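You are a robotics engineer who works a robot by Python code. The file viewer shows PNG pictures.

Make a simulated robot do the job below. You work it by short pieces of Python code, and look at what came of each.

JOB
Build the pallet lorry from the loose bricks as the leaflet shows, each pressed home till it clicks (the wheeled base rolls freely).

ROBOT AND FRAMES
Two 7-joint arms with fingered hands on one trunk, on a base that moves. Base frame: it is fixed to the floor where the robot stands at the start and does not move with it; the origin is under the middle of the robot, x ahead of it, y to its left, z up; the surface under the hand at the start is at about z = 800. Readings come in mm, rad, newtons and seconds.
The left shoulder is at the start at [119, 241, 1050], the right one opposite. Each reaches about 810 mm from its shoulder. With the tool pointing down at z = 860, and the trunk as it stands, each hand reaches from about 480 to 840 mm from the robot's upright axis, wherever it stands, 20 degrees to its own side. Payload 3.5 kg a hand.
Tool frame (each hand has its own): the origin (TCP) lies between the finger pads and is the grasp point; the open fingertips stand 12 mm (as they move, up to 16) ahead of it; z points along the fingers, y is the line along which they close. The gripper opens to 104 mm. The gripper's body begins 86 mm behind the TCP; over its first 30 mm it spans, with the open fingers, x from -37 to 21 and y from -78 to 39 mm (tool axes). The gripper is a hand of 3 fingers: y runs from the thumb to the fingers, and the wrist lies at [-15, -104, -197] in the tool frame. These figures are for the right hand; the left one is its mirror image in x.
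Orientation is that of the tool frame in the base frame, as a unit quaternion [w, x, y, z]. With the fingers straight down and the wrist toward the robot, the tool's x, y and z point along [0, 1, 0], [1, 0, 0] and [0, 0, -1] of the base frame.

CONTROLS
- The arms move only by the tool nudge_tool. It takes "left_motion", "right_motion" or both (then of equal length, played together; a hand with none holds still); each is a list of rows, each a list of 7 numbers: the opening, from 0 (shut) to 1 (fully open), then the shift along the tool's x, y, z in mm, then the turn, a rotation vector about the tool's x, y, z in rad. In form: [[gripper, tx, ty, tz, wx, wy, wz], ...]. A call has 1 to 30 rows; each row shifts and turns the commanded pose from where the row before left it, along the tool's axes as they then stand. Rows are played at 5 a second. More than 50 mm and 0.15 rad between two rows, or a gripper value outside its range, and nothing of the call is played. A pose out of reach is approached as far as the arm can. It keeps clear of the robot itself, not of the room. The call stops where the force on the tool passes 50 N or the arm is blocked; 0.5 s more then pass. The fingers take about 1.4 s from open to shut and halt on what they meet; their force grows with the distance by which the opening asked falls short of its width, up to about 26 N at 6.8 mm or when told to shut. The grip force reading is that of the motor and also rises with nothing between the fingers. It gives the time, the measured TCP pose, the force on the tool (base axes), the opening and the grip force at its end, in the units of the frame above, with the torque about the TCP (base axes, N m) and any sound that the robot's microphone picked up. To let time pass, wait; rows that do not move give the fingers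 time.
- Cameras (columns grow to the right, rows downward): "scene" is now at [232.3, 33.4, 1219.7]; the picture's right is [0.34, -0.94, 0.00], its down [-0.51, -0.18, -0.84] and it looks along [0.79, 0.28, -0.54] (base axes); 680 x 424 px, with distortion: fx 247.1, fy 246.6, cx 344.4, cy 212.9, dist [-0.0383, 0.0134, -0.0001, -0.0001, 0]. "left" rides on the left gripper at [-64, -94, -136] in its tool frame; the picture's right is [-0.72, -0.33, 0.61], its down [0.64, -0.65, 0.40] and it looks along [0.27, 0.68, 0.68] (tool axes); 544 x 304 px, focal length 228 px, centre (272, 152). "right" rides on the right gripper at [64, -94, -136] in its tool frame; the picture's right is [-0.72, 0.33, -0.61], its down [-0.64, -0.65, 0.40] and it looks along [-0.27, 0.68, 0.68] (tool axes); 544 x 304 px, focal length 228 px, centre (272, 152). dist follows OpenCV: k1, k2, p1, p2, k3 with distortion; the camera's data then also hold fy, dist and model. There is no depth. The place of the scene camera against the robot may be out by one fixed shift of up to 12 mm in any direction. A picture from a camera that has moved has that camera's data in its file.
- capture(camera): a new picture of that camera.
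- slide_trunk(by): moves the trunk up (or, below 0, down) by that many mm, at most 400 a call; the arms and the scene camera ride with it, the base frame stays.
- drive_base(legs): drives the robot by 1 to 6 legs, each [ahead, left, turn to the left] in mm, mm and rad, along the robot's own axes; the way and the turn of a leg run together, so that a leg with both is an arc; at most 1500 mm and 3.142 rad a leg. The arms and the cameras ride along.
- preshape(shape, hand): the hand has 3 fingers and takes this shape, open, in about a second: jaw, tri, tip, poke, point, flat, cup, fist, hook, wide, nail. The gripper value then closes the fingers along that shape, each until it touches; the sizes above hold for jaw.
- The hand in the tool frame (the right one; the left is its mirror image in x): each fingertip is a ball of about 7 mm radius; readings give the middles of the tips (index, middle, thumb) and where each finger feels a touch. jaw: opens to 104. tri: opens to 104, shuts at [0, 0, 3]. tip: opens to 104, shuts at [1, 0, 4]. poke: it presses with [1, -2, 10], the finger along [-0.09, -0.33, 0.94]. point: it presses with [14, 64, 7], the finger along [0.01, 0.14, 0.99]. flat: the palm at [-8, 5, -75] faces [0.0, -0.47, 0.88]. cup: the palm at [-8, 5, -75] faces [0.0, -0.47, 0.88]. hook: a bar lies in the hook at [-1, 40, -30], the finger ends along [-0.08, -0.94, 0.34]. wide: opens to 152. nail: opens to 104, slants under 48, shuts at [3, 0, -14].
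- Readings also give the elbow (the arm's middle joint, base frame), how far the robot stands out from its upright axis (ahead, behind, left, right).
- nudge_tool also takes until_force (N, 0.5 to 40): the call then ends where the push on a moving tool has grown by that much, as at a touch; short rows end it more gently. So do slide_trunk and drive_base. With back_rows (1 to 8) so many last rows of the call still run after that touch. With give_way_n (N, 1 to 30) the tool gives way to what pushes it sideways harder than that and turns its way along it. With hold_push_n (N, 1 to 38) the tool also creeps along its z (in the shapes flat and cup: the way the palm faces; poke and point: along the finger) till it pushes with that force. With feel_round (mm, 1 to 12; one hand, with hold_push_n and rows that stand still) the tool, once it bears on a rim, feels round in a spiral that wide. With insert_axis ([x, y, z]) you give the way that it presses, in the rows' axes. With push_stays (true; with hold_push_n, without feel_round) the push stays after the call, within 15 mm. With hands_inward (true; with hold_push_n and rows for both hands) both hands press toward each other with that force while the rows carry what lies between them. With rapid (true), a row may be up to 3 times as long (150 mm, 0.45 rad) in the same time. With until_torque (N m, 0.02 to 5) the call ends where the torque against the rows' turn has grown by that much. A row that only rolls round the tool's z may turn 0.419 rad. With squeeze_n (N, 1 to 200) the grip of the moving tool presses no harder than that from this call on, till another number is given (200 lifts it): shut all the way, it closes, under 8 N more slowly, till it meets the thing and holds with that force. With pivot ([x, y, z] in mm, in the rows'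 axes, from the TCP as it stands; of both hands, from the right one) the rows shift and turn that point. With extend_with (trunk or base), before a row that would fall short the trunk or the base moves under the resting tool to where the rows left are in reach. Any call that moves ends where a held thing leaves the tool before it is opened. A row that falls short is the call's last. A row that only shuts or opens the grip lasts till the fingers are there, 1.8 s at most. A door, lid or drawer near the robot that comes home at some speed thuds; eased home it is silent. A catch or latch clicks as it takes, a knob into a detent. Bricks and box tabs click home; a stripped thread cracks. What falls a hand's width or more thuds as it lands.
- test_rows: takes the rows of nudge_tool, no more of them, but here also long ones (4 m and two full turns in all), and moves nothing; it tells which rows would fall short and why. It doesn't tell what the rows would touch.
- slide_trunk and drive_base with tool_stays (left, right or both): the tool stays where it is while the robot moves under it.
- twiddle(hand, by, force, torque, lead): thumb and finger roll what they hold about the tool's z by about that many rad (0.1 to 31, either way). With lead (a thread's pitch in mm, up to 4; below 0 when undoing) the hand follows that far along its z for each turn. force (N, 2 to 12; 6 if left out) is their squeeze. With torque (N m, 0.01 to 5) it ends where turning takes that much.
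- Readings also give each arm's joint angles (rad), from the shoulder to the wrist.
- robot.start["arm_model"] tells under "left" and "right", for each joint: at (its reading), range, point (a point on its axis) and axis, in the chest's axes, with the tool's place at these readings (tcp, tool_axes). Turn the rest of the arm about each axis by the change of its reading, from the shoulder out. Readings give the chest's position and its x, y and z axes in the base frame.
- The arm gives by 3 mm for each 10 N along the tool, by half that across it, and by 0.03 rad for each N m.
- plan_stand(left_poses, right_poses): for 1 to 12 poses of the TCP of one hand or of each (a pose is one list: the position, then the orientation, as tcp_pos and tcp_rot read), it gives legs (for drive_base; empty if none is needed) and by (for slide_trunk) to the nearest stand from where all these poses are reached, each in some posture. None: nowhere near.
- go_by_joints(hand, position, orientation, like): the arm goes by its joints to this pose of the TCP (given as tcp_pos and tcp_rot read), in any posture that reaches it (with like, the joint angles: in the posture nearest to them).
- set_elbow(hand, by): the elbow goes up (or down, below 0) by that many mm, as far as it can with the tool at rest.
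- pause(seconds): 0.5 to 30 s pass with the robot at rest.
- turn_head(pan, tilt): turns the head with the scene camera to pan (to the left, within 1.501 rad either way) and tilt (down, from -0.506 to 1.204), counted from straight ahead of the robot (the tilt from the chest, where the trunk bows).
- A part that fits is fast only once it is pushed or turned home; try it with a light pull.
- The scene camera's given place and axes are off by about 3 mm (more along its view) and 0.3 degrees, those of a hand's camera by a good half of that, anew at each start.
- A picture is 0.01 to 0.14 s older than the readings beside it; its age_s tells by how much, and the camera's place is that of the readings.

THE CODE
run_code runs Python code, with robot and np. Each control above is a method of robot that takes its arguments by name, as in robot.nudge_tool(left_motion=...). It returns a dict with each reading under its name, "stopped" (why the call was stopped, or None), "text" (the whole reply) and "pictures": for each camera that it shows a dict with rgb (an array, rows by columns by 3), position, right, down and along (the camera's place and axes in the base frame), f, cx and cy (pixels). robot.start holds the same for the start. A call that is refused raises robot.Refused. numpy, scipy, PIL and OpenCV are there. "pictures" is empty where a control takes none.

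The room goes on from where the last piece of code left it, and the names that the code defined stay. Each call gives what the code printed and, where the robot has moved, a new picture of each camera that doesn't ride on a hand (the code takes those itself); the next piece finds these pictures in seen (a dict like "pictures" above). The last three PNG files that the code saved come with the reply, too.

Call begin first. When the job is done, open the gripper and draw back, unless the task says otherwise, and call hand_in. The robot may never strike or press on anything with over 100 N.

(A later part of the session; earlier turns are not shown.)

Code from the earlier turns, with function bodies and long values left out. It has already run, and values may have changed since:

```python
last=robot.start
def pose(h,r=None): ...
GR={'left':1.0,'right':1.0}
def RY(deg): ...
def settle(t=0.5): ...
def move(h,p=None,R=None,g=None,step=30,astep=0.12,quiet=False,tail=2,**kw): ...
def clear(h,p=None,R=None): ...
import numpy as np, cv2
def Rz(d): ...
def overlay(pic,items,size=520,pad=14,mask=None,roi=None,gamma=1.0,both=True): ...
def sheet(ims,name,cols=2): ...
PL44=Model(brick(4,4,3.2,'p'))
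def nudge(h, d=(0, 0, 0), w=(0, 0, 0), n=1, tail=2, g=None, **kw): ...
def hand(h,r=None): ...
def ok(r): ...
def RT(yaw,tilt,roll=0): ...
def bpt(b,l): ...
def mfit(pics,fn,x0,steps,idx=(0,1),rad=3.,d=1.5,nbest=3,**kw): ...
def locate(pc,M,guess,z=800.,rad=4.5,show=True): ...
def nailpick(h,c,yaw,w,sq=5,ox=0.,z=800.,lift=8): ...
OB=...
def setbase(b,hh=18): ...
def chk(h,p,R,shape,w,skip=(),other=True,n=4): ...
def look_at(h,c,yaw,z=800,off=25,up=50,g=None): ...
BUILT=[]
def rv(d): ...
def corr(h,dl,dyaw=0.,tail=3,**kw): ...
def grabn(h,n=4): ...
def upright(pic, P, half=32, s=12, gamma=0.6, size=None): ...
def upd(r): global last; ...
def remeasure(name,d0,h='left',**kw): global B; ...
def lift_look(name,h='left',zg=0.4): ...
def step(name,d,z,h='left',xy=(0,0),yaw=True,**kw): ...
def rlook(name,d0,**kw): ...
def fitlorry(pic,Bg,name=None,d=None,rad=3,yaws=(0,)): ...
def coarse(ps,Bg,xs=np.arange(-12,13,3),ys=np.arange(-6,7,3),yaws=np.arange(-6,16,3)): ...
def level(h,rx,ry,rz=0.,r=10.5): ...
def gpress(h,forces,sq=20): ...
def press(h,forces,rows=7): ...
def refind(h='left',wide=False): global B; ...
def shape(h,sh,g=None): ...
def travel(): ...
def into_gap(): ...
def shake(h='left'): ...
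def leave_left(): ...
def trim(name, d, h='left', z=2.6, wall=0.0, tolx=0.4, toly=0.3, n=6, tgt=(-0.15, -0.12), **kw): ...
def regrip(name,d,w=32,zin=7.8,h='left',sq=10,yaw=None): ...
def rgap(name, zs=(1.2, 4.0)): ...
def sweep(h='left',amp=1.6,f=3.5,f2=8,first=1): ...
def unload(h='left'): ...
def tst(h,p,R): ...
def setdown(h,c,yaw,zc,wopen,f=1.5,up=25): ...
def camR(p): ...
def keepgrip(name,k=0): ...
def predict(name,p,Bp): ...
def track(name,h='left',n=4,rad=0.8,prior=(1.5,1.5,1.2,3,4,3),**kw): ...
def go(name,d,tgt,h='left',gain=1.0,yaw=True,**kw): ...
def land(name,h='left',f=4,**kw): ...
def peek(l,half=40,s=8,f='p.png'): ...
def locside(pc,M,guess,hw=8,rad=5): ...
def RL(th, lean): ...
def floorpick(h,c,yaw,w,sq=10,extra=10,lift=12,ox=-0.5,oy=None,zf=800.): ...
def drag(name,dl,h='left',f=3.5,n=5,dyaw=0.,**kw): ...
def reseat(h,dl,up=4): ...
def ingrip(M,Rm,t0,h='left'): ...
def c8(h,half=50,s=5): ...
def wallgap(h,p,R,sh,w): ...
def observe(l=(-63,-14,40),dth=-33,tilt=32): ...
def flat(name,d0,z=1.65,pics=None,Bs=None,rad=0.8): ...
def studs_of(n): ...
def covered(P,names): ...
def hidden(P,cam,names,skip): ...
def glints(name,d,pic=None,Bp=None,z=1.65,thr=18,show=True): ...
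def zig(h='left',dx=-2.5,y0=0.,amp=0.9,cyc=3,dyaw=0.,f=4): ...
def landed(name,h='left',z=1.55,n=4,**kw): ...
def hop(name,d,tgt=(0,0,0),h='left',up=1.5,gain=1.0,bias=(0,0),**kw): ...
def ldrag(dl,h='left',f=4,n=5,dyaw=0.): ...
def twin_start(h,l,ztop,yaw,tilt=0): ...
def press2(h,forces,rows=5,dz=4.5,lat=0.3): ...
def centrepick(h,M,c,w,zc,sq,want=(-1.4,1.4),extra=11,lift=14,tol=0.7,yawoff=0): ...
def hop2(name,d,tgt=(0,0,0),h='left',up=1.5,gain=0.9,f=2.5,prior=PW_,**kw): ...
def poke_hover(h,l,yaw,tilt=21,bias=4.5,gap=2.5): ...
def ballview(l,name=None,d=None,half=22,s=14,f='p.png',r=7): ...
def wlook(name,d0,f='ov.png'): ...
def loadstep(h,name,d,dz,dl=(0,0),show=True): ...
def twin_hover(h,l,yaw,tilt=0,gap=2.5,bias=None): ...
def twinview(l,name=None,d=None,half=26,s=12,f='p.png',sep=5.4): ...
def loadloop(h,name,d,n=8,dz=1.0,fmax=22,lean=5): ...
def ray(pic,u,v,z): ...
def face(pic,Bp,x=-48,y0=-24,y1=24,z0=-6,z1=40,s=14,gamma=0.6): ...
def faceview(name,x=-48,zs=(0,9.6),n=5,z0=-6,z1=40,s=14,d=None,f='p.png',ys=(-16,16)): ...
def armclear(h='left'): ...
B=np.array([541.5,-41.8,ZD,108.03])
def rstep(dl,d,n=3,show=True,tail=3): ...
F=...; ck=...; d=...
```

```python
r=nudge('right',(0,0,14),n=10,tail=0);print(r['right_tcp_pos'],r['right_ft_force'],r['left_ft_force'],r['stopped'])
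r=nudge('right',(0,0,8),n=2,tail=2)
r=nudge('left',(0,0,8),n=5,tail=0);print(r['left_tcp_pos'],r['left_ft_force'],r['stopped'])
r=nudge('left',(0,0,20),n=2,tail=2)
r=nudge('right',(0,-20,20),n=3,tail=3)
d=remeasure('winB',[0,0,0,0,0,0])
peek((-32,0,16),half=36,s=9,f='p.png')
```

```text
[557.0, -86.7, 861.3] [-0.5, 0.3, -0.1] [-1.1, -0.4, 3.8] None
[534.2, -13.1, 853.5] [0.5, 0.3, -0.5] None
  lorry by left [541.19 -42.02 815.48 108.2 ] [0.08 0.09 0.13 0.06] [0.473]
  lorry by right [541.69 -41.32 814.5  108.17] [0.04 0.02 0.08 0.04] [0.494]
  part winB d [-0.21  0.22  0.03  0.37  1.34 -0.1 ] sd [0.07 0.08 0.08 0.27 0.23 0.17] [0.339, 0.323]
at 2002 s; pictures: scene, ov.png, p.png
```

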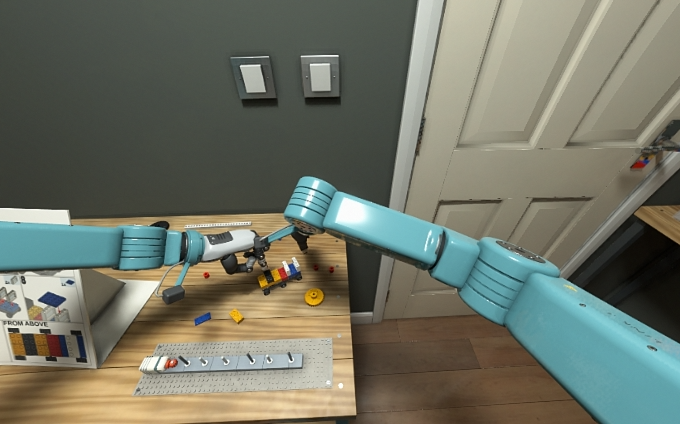

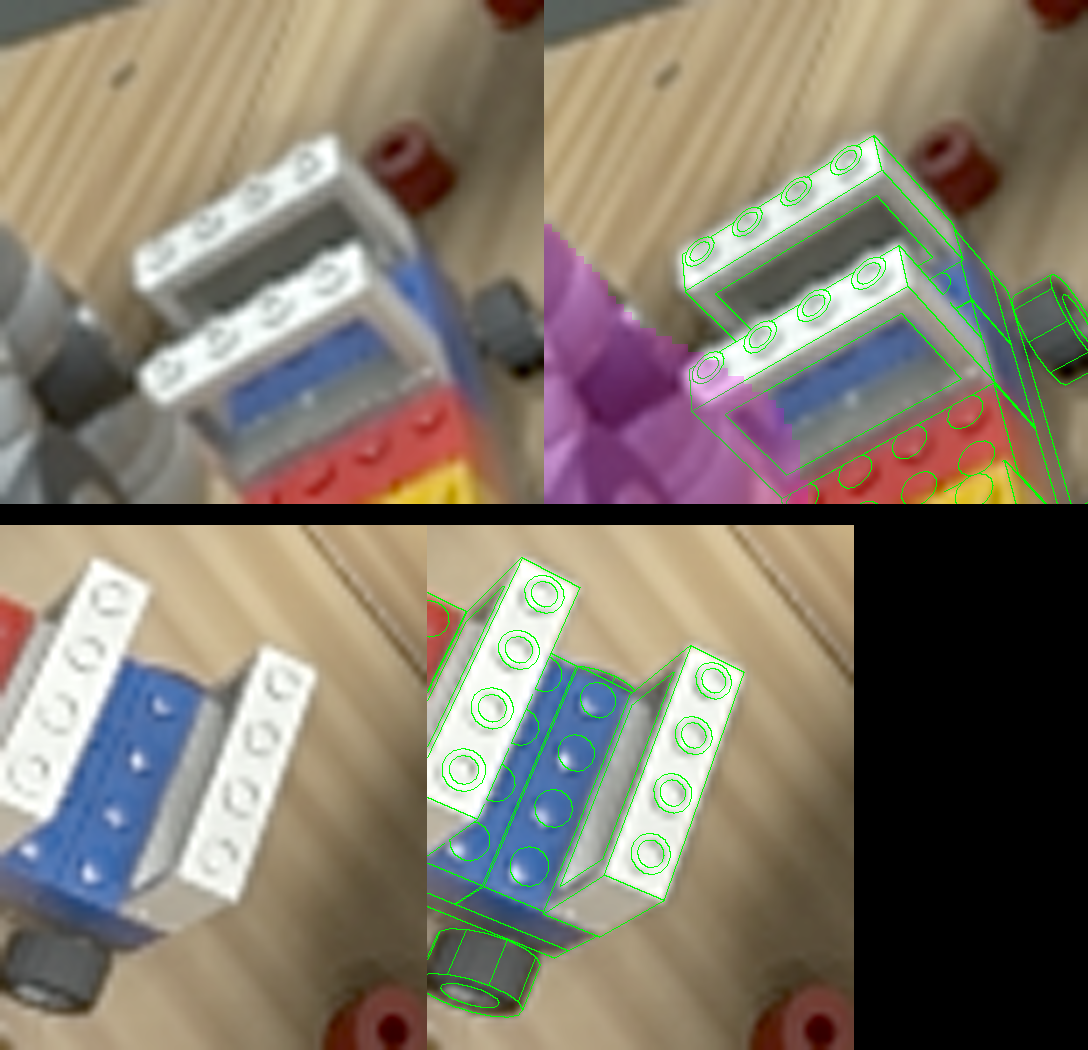

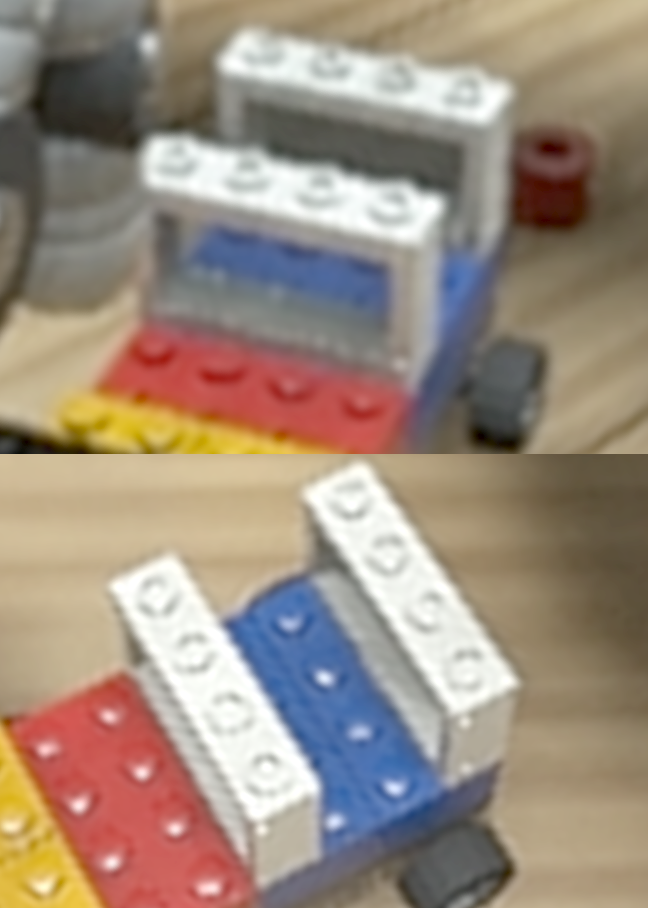

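```python
BUILT.append('winB');setbase(B,47)
ok(move('right',bpt(B,(-112,-18,100)),RT(B[3]-70,15),quiet=True,step=20,astep=0.1))
shape('right','poke',0)
Ro=RT(B[3]-33,32);po=bpt(B,(-112,-18,56));chk('right',po,Ro,'poke',0)
ok(move('right',po,Ro,quiet=True,step=15,astep=0.1))
ok(move('left',(560,0,915),RT(-30,5),quiet=True));armclear()
shape('left','nail',42/104);hand('left')
tst('left',(700,-33,814),RY(-16));clear('left',(700,-33,814),RY(-16));chk('left',(700,-33,814),RY(-16),'nail',42,skip=('p44',))
tst('left',(700,-33,814),RY(74));clear('left',(700,-33,814),RY(74));chk('left',(700,-33,814),RY(74),'nail',42,skip=('p44',))
```

```text
chk right [(57.7, 'bush1'), (58.7, 'base'), (67.0, 'bush2'), (76.1, 'wheels')]
  forearm-leaflet 180 elbow [ 350.2  306.  1205.3] wrist [ 464.   75. 1104.] joints [2.007, 0.81, -2.121, 1.941, 0.908, -0.71, 1.141]
  tips [[-1.1, 28.0, -13.5], [9.3, -4.0, -46.2], [-1.6, -28.9, -15.3]] touch None w 42.7 gf 0.0
left [700 -33 814] every row is in reach | left fingertips at the last pose, as now bent (base frame): [[727.0, -41.0, 829.0], [699.0, -23.0, 862.0], [672.0, -26.0, 830.0]]
left (wall,leaflet) {'tcp': (118, 400), 'wrist': (220, 263), 'cam': (219, 351), 'fore': (321, 156), 'elbow': (523, 250)}
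chk left [(41.9, 'otherhand'), (47.6, 'beige'), (77.8, 'base'), (78.9, 'beam')]
left [700 -33 814] left hand would fall short: row 12, 13 (row 12: the arm is stretched; short by 15.0 mm and 0.14 rad; the last pose is in reach with the trunk moved by -250.0 mm; with extend_with the robot looks for a place from which the rows are in reach) | left fingertips at 
left (wall,leaflet) {'tcp': (118, 400), 'wrist': (145, 408), 'cam': (65, 458), 'fore': (271, 245), 'elbow': (523, 250)}
chk left [(17.1, 'beige'), (57.5, 'beam'), (76.8, 'otherhand'), (101.1, 'wheels')]
at 2017 s; pictures: scene
```

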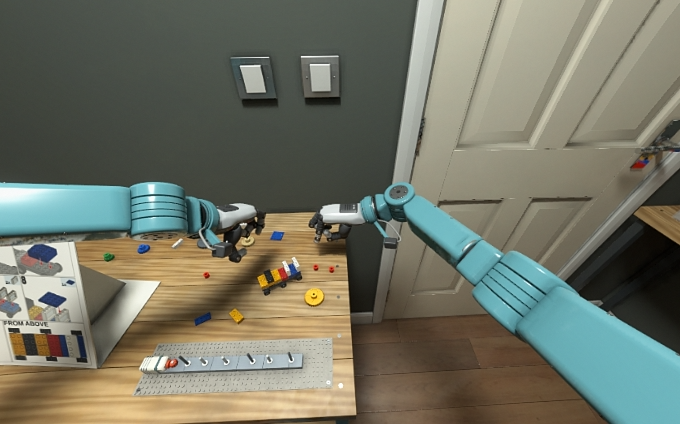

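```python
ok(move('left',(690,-15,880),RY(-16),quiet=True))
pc=look_at('left',(700,-33),-16,z=800,off=20,up=36)
pc=grabn('left',3)
x,ov=locate(pc,PL44,[700,-33,-16],rad=4.5)
sheet([ov,np.clip(pc['rgb'],0,255).astype(np.uint8)],'ov.png',1);print(last['left_elbow'])
```

```text
left (wall,leaflet) {'tcp': (115, 380), 'wrist': (216, 243), 'cam': (215, 329), 'fore': (294, 184), 'elbow': (451, 189)}
loc [698.32 -33.33 -18.44] [0.03 0.02 0.12] [0.355]
[397.6, 175.7, 1138.1]
at 2020 s; pictures: scene, ov.png
```

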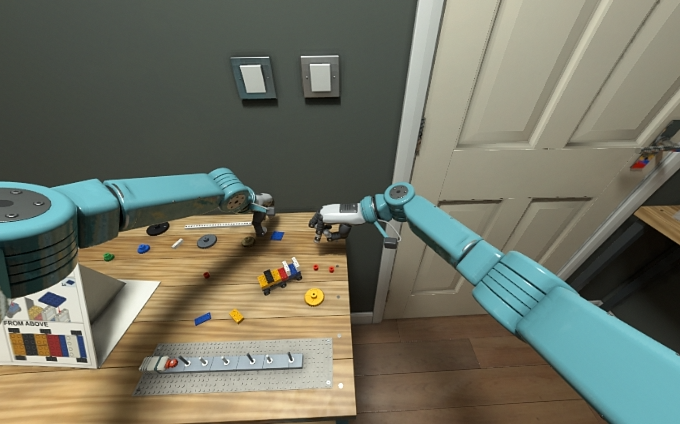

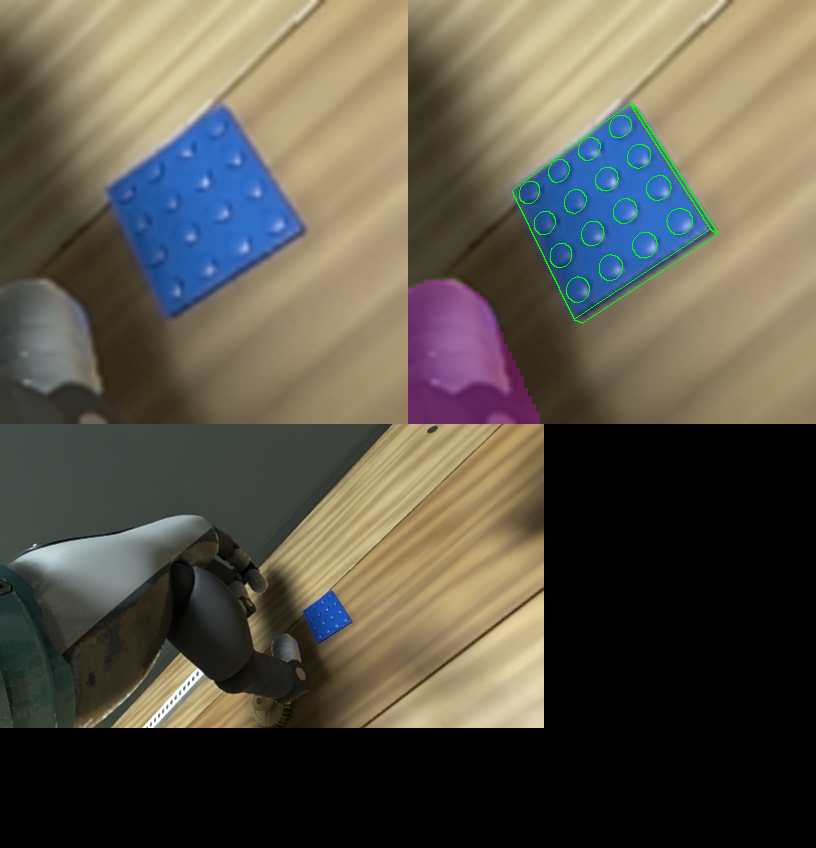

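```python
p44=x.copy();R=RY(p44[2]);c=p44[:2]-(R@np.array([0,1.5,0]))[:2]
r=nailpick('left',c,p44[2],32,sq=6,ox=-2.3,lift=8)
settle(2);hand('left')
pl=grabn('left',3);pr=grabn('right',3);P=np.r_[p44[:2],808]
sheet([upright(pl,P,half=40,s=8),upright(pr,P,half=40,s=8)],'p.png',2)
```

```text
touch z [698.4, -30.5, 794.2] True
  tips [[-1.1, 28.0, -13.5], [9.3, -4.0, -46.2], [-1.6, -28.9, -15.3]] touch [[-5.4, 25.6, -6.7], None, None] w 42.9 gf 0.1
shut [696.9, -30.1, 794.9] None
  tips [[-2.2, 19.7, -12.7], [9.1, -3.1, -52.9], [-1.9, -22.9, -15.4]] touch [[0.9, 15.0, -8.1], None, [1.9, -17.8, -7.1]] w 26.0 gf 5.8
lift [696.7, -30.5, 799.7] None
  tips [[-2.2, 19.7, -12.7], [8.9, -2.6, -57.9], [-1.4, -23.0, -13.6]] touch [[1.3, 15.6, -7.2], None, [2.3, -17.3, -7.1]] w 25.9 gf 6.1
  tips [[-2.2, 19.7, -12.7], [8.4, -1.9, -57.9], [-1.4, -23.0, -13.6]] touch [[1.0, 15.0, -8.1], None, [1.9, -17.1, -6.7]] w 25.9 gf 6.1
at 2030 s; pictures: scene, p.png
```

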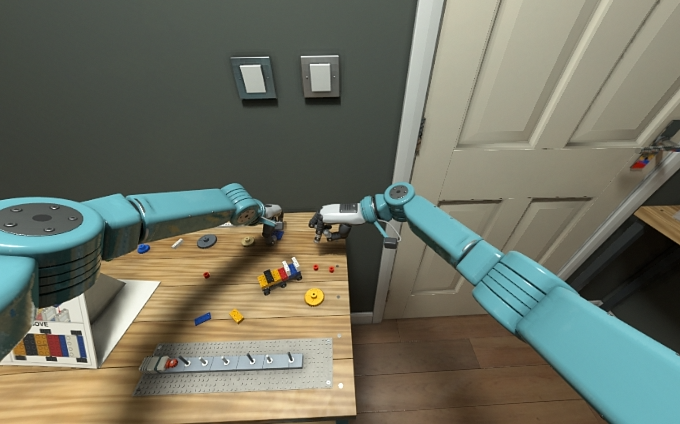

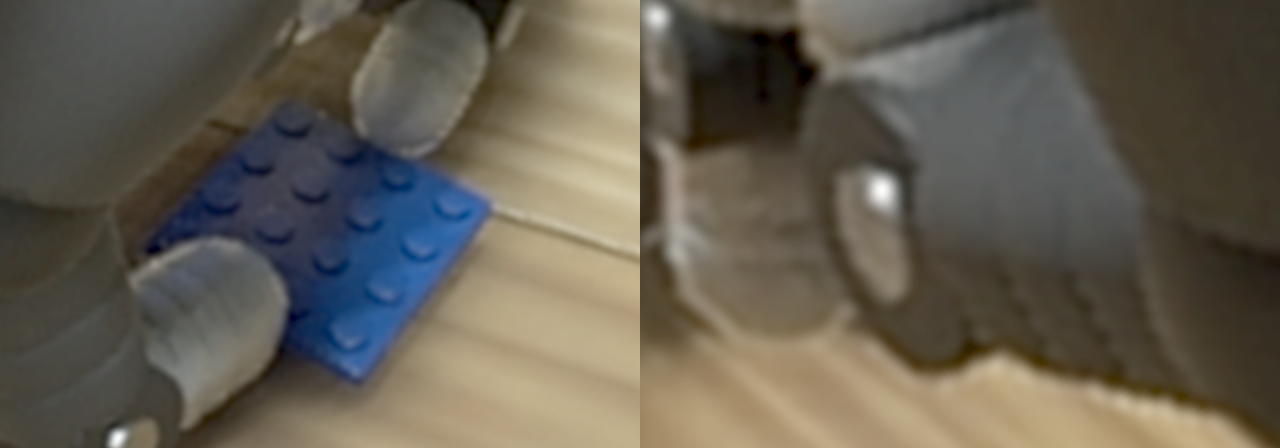

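```python
ok(nudge('left',(0,0,12),n=2));shake('left');hand('left')
pl=grabn('left',3)
f=lambda y,_:(pl,[(PL44,Rz(y[5])@rv([y[3],y[4],0]),y[:3])])
p,R=pose('left');c0=p+R@np.array([-1,1,-5.5])
x,sd,co=mfit([pl],f,[c0[0],c0[1],c0[2],0,0,p44[2]],[.3,.3,.3,1.5,1.5,1],rad=3,prior=(3,3,1,8,8,6));print(x,sd,co,R.T@(x[:3]-pl['tcp']))
sheet([overlay(pl,f(x,0)[1],pad=25,mask=pl['mask'],gamma=0.75)],'p.png',1)
```

```text
None
  tips [[-2.2, 19.7, -12.7], [8.4, -1.9, -57.9], [-1.4, -23.0, -13.6]] touch [[2.4, 15.2, -7.7], None, [1.0, -16.9, -7.6]] w 25.9 gf 6.0
  tips [[-2.2, 19.7, -12.7], [8.4, -1.9, -57.9], [-1.4, -23.0, -13.6]] touch [[2.4, 15.2, -7.7], None, [1.0, -16.9, -7.6]] w 25.9 gf 6.0
[698.7  -33.53 815.62   2.88  -1.92 -19.5 ] [0.33 0.09 0.35 0.62 0.55 0.35] [0.69] [-2.22  1.05 -4.35]
at 2040 s; pictures: scene, ov.png, p.png
```

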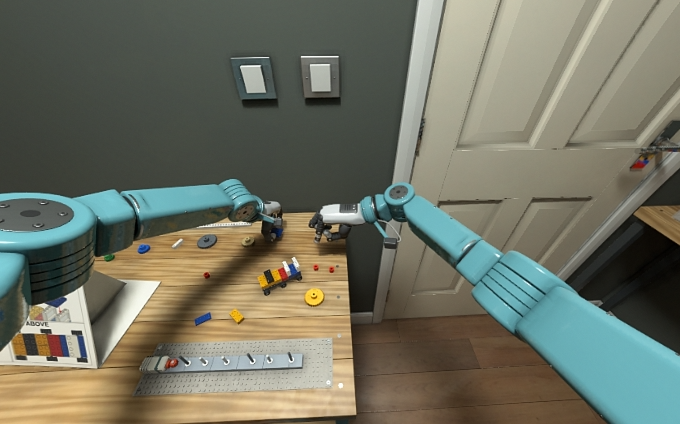

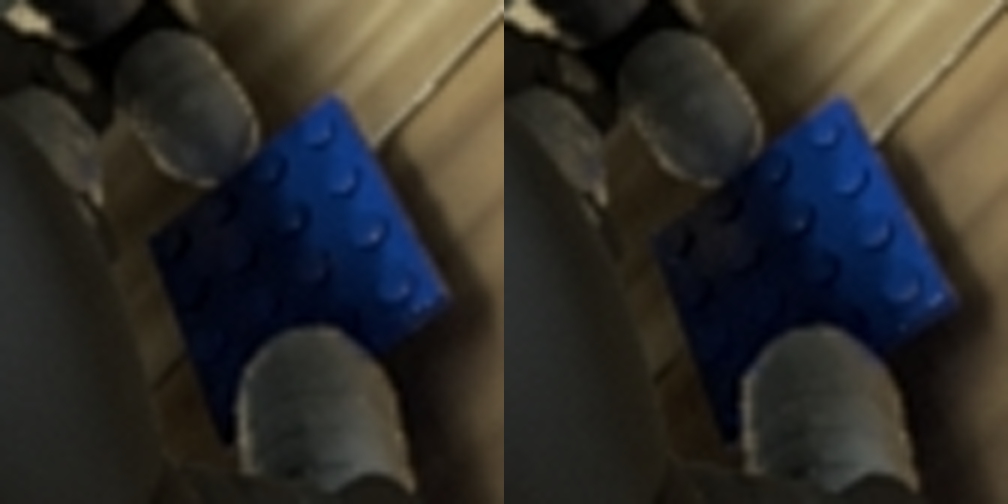

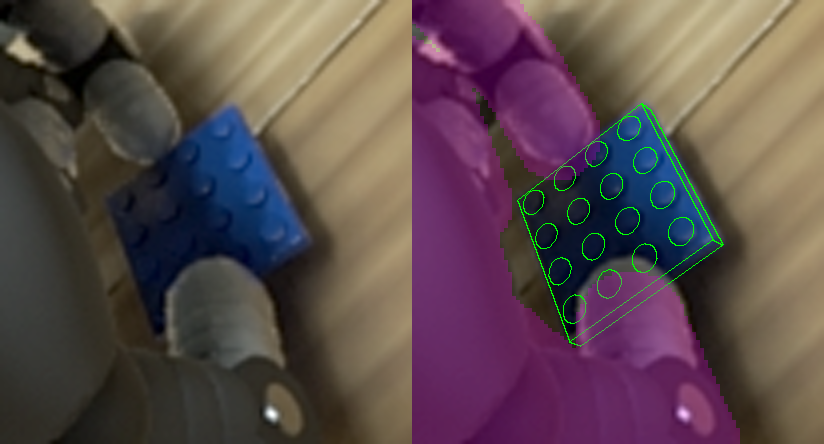

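```python
del OB['p44']
tg=R.T@(x[:3]-pl['tcp']);Rn=RY(B[3]-90+1)
P=bpt(B,(-32,0,28.8+10))-Rn@tg;chk('left',P,Rn,'nail',26,skip=('base','wheels'))
ok(move('left',(670,-40,866),RY(-5),quiet=True,step=10,astep=0.06,tail=0))
ok(move('left',P+[0,0,14],Rn,quiet=True,step=10,astep=0.06));ok(move('left',P,Rn,quiet=True,step=5,tail=3));hand('left')
d=remeasure('roof',[0,0,10,0,0,0],prior=(3,3,2,6,8,6),rad=3)
```

```text
chk left [(47.7, 'ygear'), (58.2, 'otherhand'), (66.7, 'bush1'), (91.6, 'bush2')]
  tips [[-2.2, 19.7, -12.7], [8.3, -2.0, -58.3], [-1.6, -21.9, -15.0]] touch [[2.1, 15.2, -7.8], None, [2.2, -17.5, -7.3]] w 25.9 gf 6.2
  lorry by left [542.94 -40.99 815.94 108.13] [0.09 0.1  0.21 0.08] [0.363]
  lorry by right [541.52 -38.54 815.96 107.95] [0.04 0.17 0.09 0.06] [0.506]
  part roof d [-1.16  2.62 13.22 -2.79 -5.08 -1.56] sd [0.06 0.07 0.08 0.31 0.16 0.17] [0.322, 0.532]
at 2046 s; pictures: scene, ov.png
```

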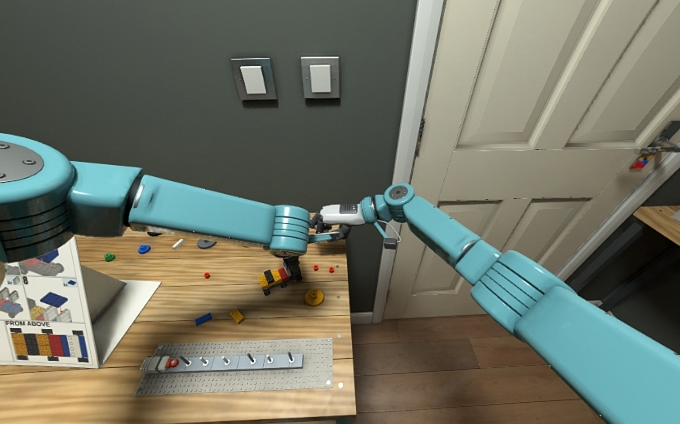

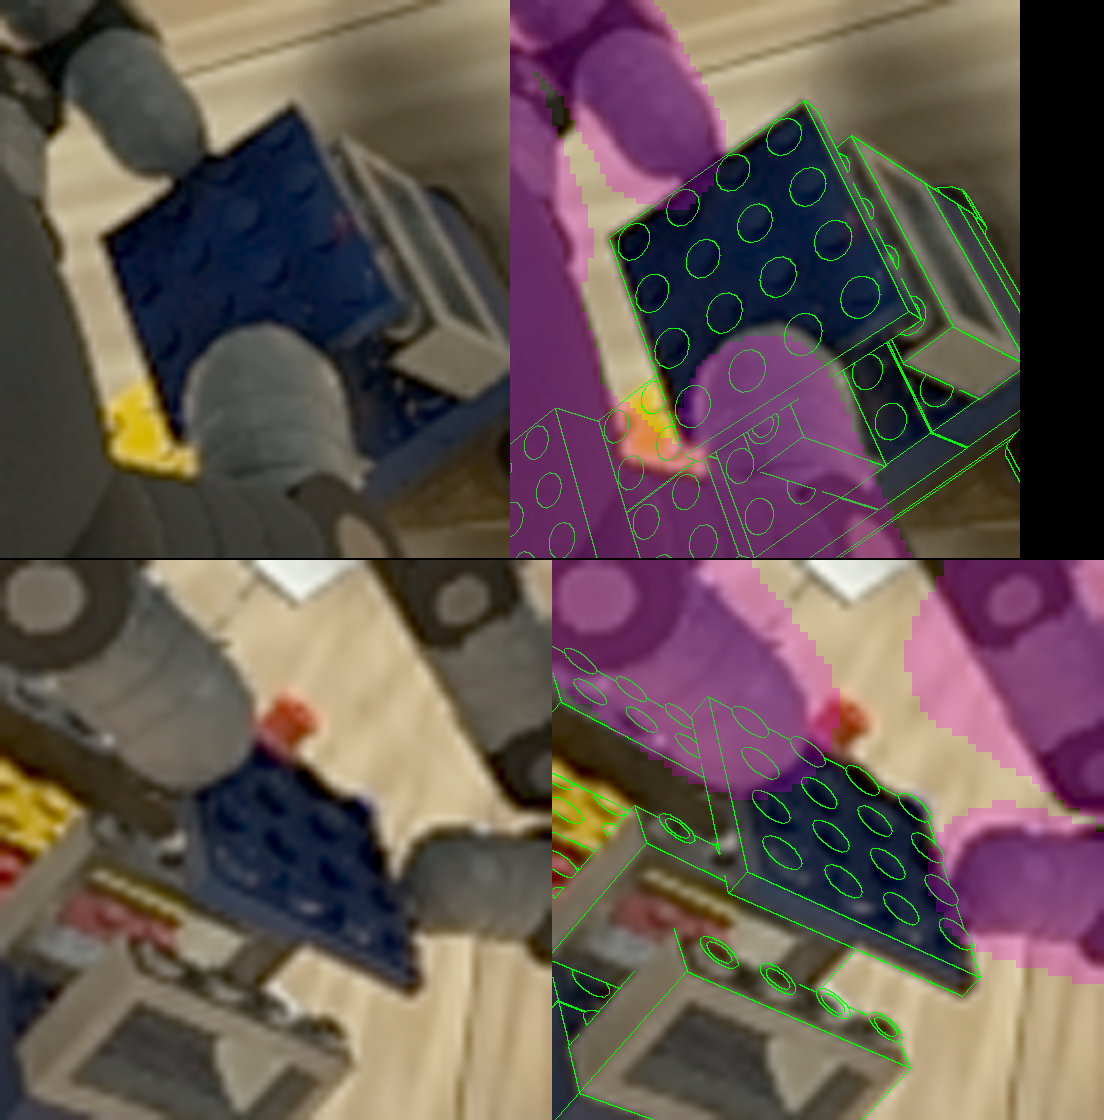

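```python
keepgrip('roof')
ok(level('left',2.6,4.5,1.3,r=-7))
d=track('roof',prior=(1.5,1.5,1.5,3,4,3),rad=1.2);keepgrip('roof')
d=go('roof',d,(0,0,4.8))
```

```text
lorry by left [542.22 -40.78 816.1  108.46] [0.404]
  lorry by right [541.58 -38.98 816.04 107.87] [0.499]
  by grip [-1.71  2.69 12.79 -0.36 -0.75 -0.59]
  part roof d [-2.44  3.31 14.39  2.87 -1.04  0.35] sd [0.05 0.07 0.08 0.3  0.15 0.17] [0.4, 0.508]
[550.9, -68.1, 842.6] [0.4, -0.2, -0.1] None
  lorry by left [542.92 -40.28 815.71 108.26] [0.382]
  lorry by right [541.37 -39.3  816.48 107.94] [0.489]
  by grip [ 0.1  -0.09  4.66  2.73 -1.16  0.55]
  part roof d [ 0.41 -0.8   3.74  2.24 -1.    0.72] sd [0.05 0.08 0.09 0.31 0.19 0.18] [0.452, 0.44]
at 2049 s; pictures: scene, ov.png
```

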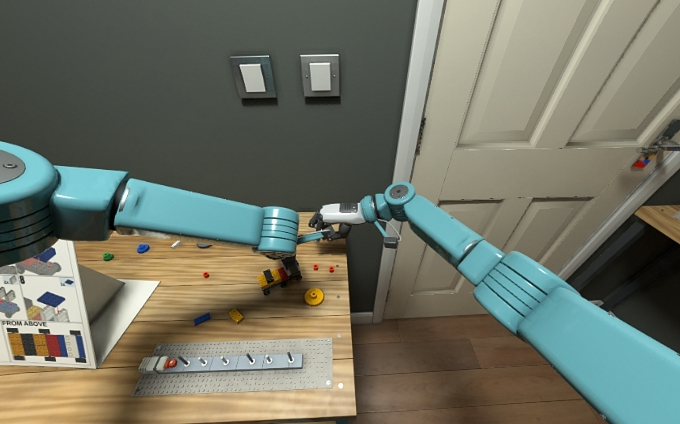

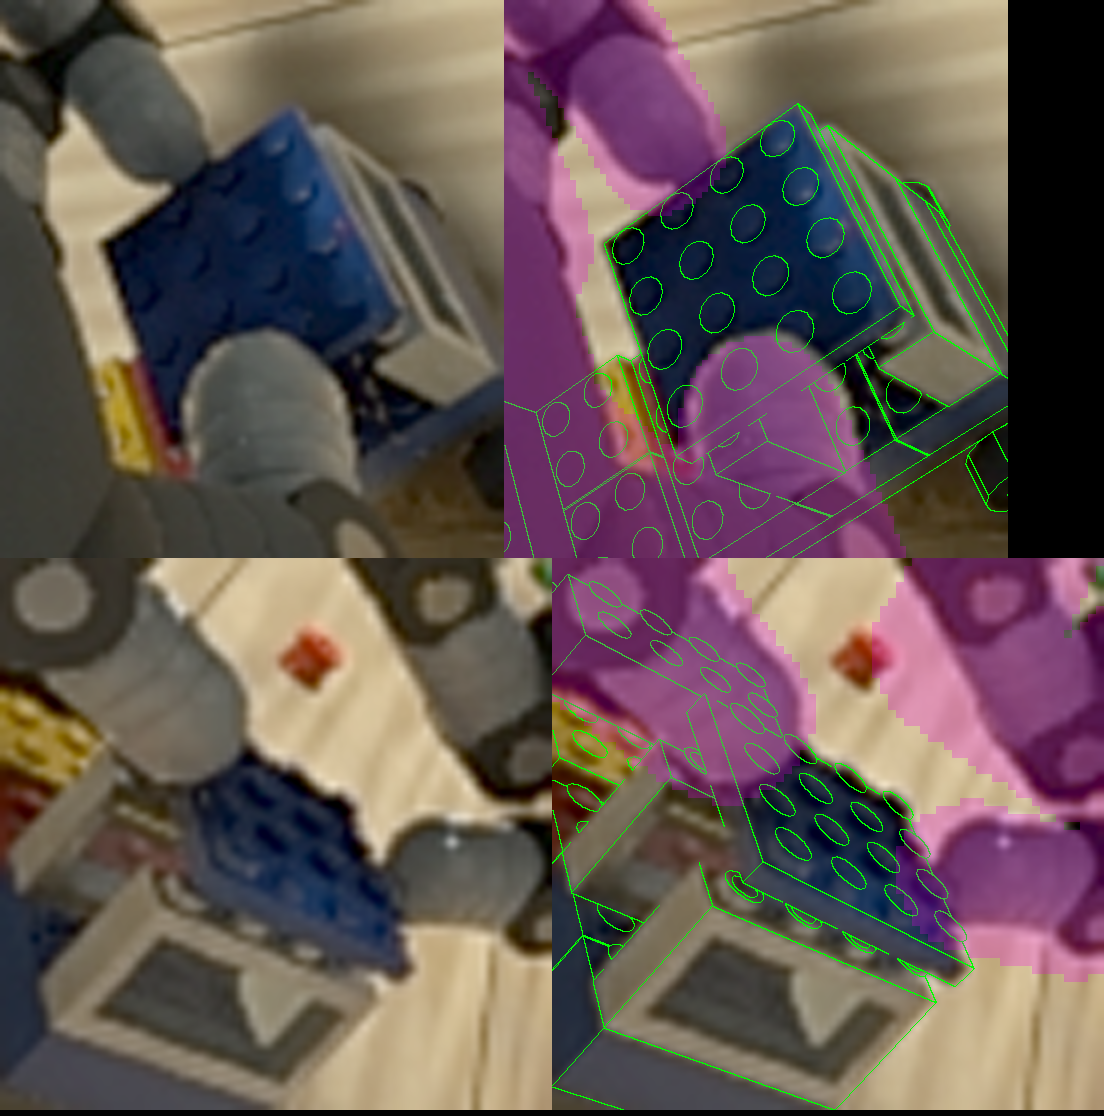

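```python
keepgrip('roof')
ok(level('left',-1.8,0.7,-0.5,r=-7))
d=track('roof',show=False);keepgrip('roof')
d=hop('roof',d,(0.1,0.1,0),up=0.3,gain=0.9)
fv=faceview('roof',zs=(28.8,28.8+d[2],32+d[2]),d=d,z0=14,z1=44,s=14)
```

```text
lorry by left [542.36 -41.15 815.31 108.15] [0.417]
  lorry by right [541.46 -38.89 816.26 107.98] [0.468]
  by grip [ 0.65 -0.44  3.3   0.66  0.1   0.36]
  part roof d [ 0.53 -0.25  3.89  1.87  0.42  0.28] sd [0.05 0.07 0.08 0.27 0.19 0.17] [0.483, 0.439]
hop [550.3, -69.6, 841.0] [0.0, -0.5, 1.8]
  by grip (landed) [0.26 0.08 1.55 0.   0.   0.26] lorry [541.9  -42.3  815.56 108.23] [541.66 -40.44 816.65 107.88]
  part roof d [ 0.22 -0.17  1.47  0.62  1.93  0.94] sd [0.05 0.07 0.07 0.25 0.18 0.18] [0.459, 0.435]
at 2054 s; pictures: scene, ov.png, p.png
```

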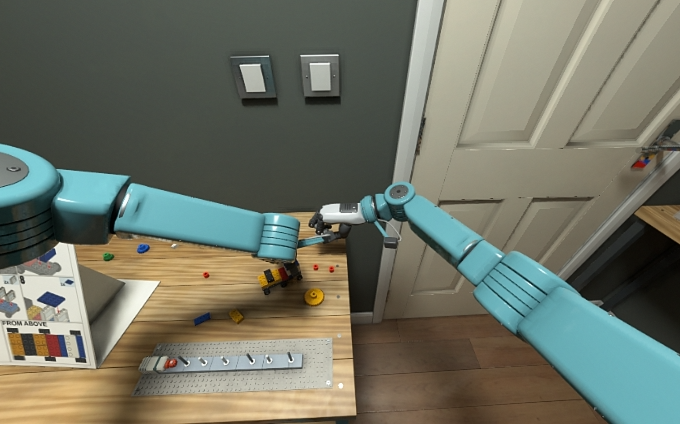

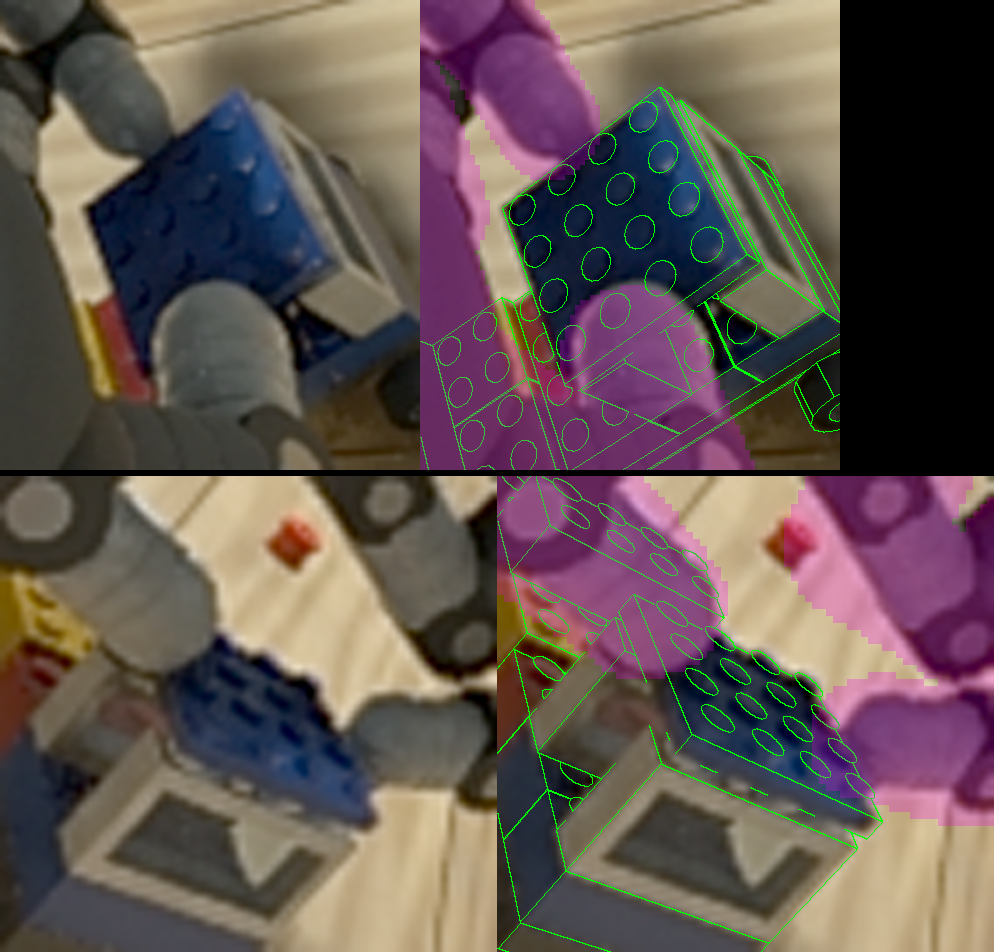

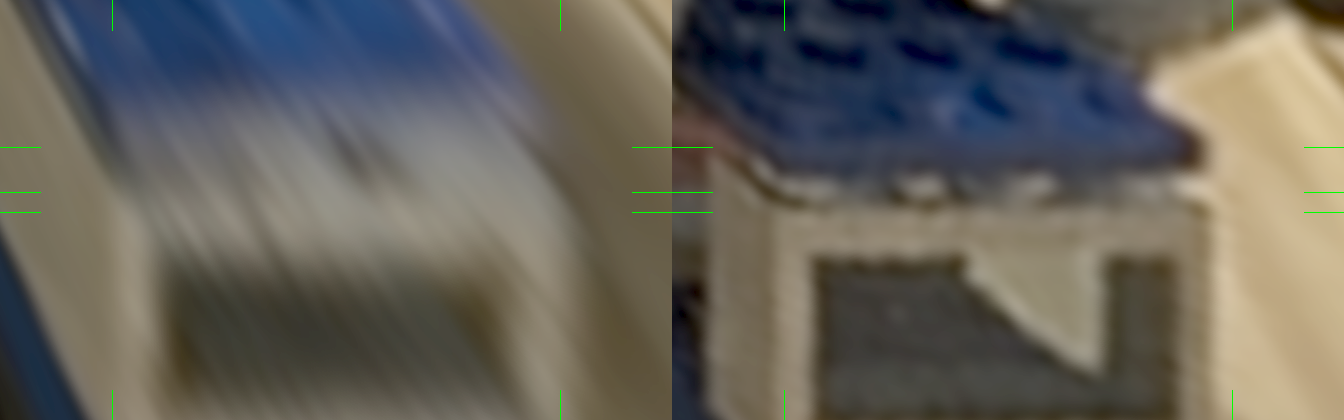

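```python
keepgrip('roof')
ldrag((0,1.2),f=3,n=4,dyaw=-0.7);hand('left')
d=landed('roof')
fv=faceview('roof',zs=(28.8,28.8+d[2],32+d[2]),d=d,z0=14,z1=44,s=14)
```

```text
drag [550.4, -69.1, 841.0] [-0.1  -0.7   2.68] None
  tips [[-2.4, 20.0, -13.3], [8.3, -2.0, -58.3], [-1.6, -21.9, -15.0]] touch [[0.7, 15.5, -7.9], None, [1.8, -17.0, -6.3]] w 25.8 gf 6.1
  by grip (landed) [0.33 0.6  1.55 0.   0.   0.51] lorry [542.4  -41.77 816.33 108.1 ] [541.57 -39.55 816.42 107.9 ]
  part roof d [0.36 0.41 1.42 0.37 1.68 0.45] sd [0.05 0.07 0.07 0.22 0.17 0.16] [0.447, 0.422]
at 2056 s; pictures: scene, ov.png, p.png
```

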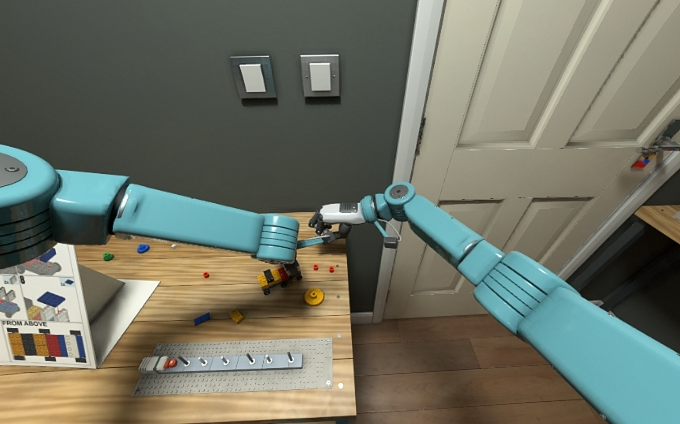

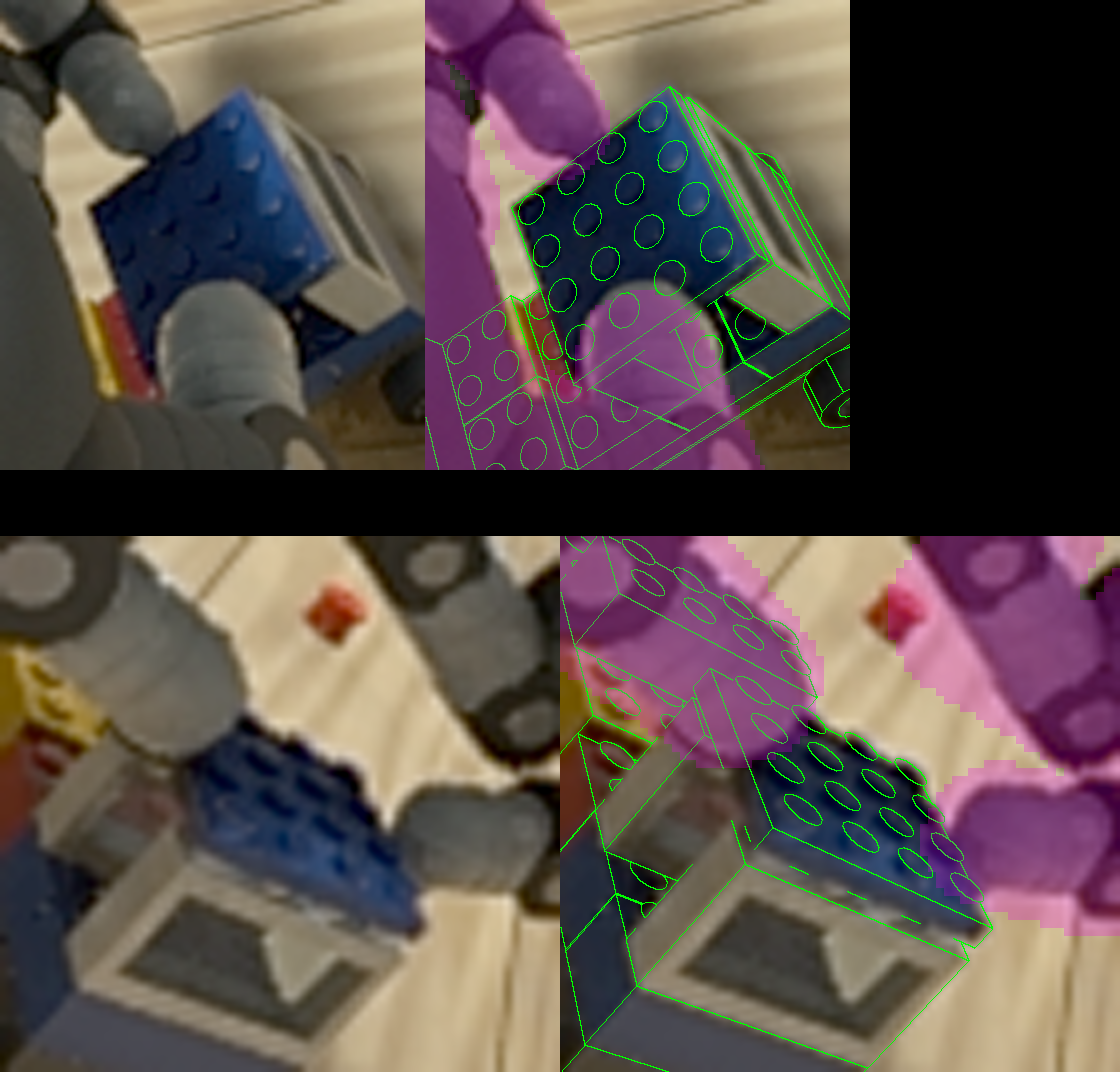

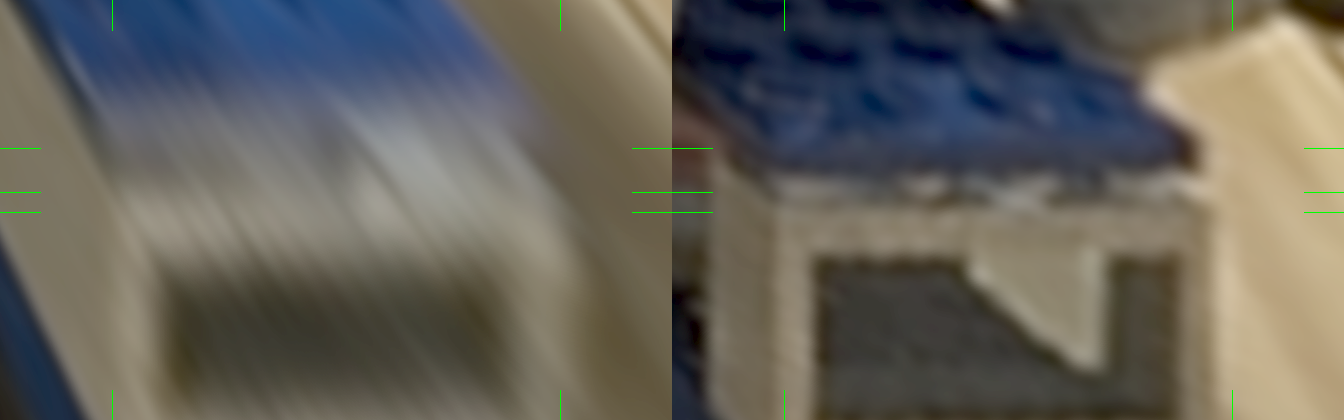

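```python
keepgrip('roof')
dd=d.copy();dd[0]=1.0;dd[1]=0.5
d=hop('roof',dd,(0,0,0),up=1.5,gain=1.0);hand('left')
fv=faceview('roof',zs=(28.8,28.8+d[2],32+d[2]),d=d,z0=14,z1=44,s=14)
```

```text
hop [551.8, -70.8, 841.3] [0.4, -0.4, 2.4]
  by grip (landed) [0.47 0.05 1.55 0.   0.   0.37] lorry [543.39 -42.25 816.36 108.1 ] [542.09 -40.3  816.09 108.01]
  part roof d [0.4  0.09 1.54 0.19 1.71 0.21] sd [0.05 0.07 0.07 0.24 0.17 0.16] [0.44, 0.408]
  tips [[-2.7, 19.4, -13.3], [8.3, -2.0, -58.3], [-1.6, -21.9, -15.0]] touch [[0.9, 15.1, -7.8], None, [2.2, -16.0, -7.5]] w 25.7 gf 6.0
at 2059 s; pictures: scene, ov.png, p.png
```

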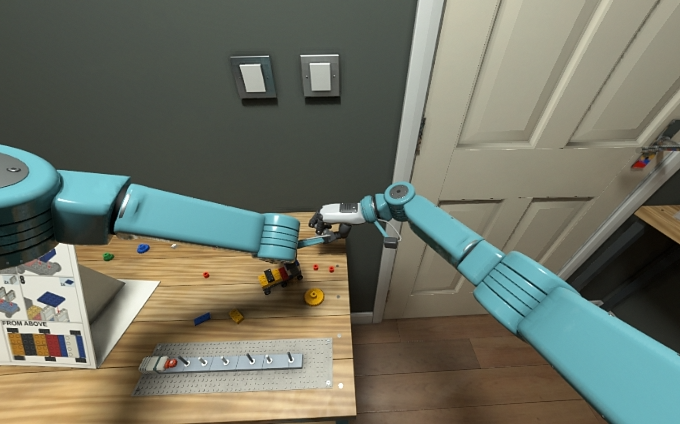

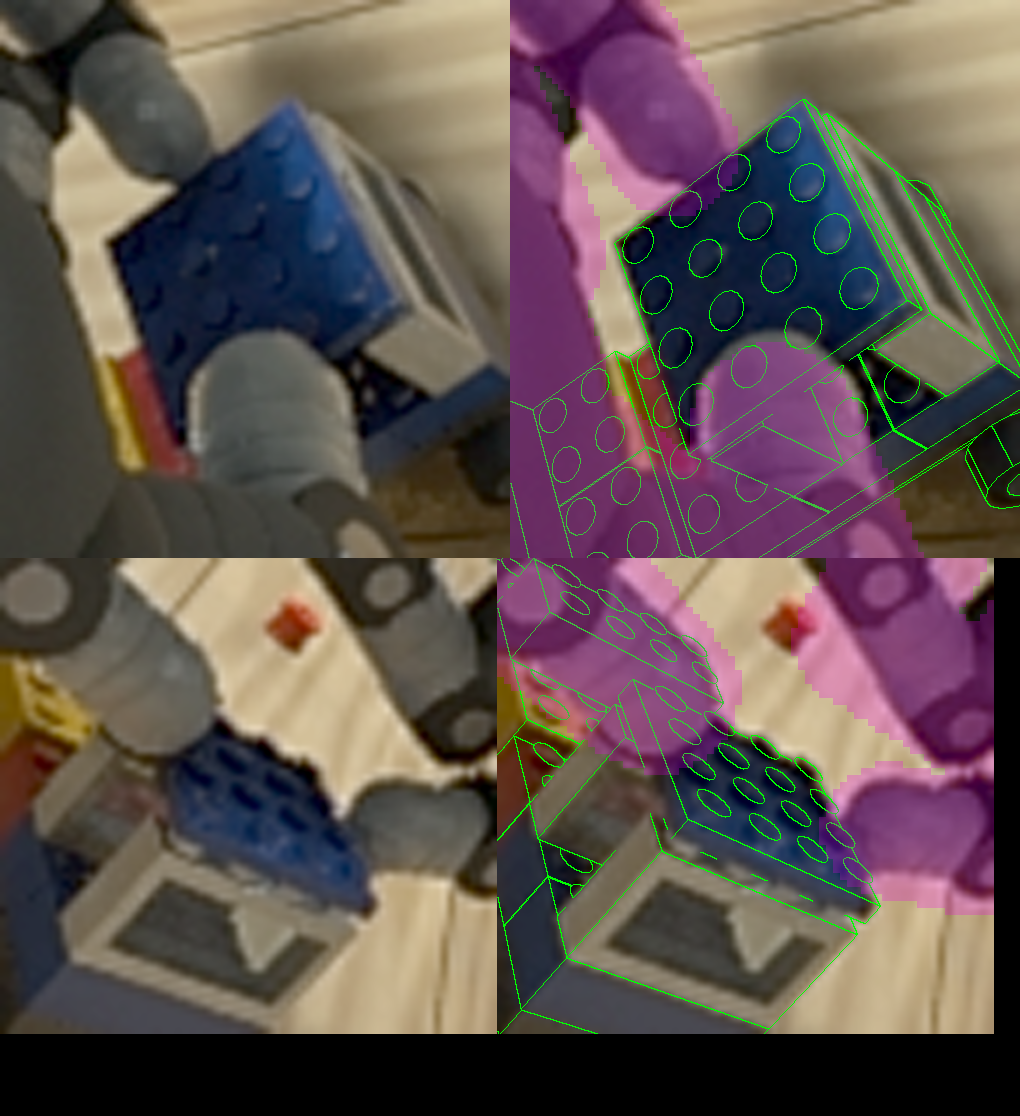

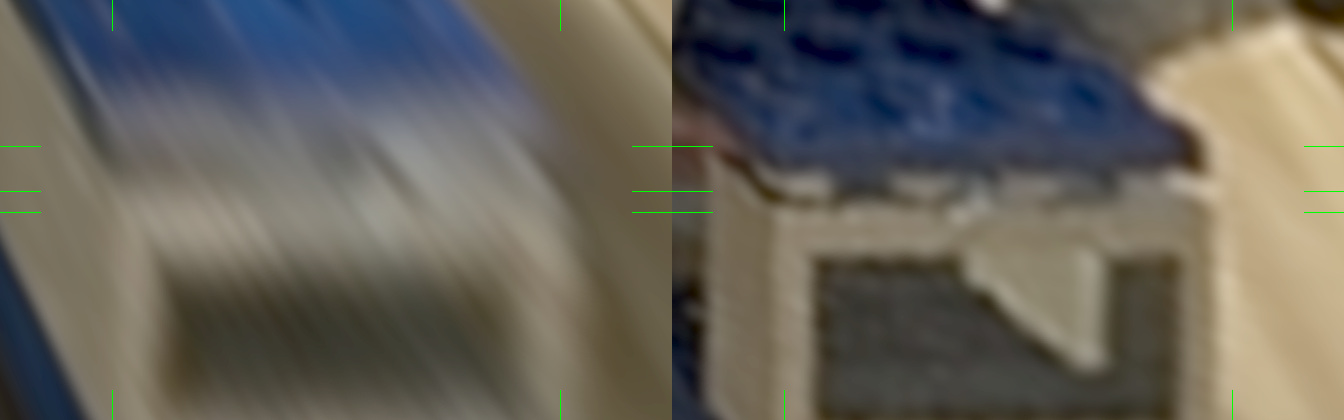

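```python
def hop3(name,dl,h='left',up=3.0,dyaw=0.,f=2.5,**kw):
    ok(corr(h,(0,0,up),tail=2))
    ok(corr(h,(dl[0],dl[1],0),dyaw=dyaw,n=1,tail=2))
    r=nudge(h,(0,0,-up-2.5),n=9,tail=0,until_force=2.0)
    r=upd(robot.nudge_tool(**{h+'_motion':[[GR[h],0,0,0,0,0,0]]*4},hold_push_n=f));print('hop',r[h+'_tcp_pos'],r[h+'_ft_force'])
    return landed(name,h,**kw)
keepgrip('roof')
d=hop3('roof',(-0.9,0));hand('left')
fv=faceview('roof',zs=(28.8,28.8+d[2],32+d[2]),d=d,z0=14,z1=44,s=14)
```

```text
hop [551.3, -70.4, 840.0] [-1.1, -0.8, 3.3]
  by grip (landed) [-0.33  0.43  1.55  0.    0.   -0.15] lorry [543.63 -42.83 816.05 108.46] [541.85 -41.28 816.53 108.23]
  part roof d [-0.5   0.18  1.26  0.99  1.65 -0.09] sd [0.04 0.07 0.06 0.24 0.16 0.15] [0.463, 0.416]
  tips [[-2.7, 19.4, -13.3], [8.3, -2.0, -58.3], [-1.6, -21.9, -15.0]] touch [[1.3, 15.0, -7.3], None, [2.3, -16.4, -7.5]] w 26.5 gf 5.9
at 2063 s; pictures: scene, ov.png, p.png
```

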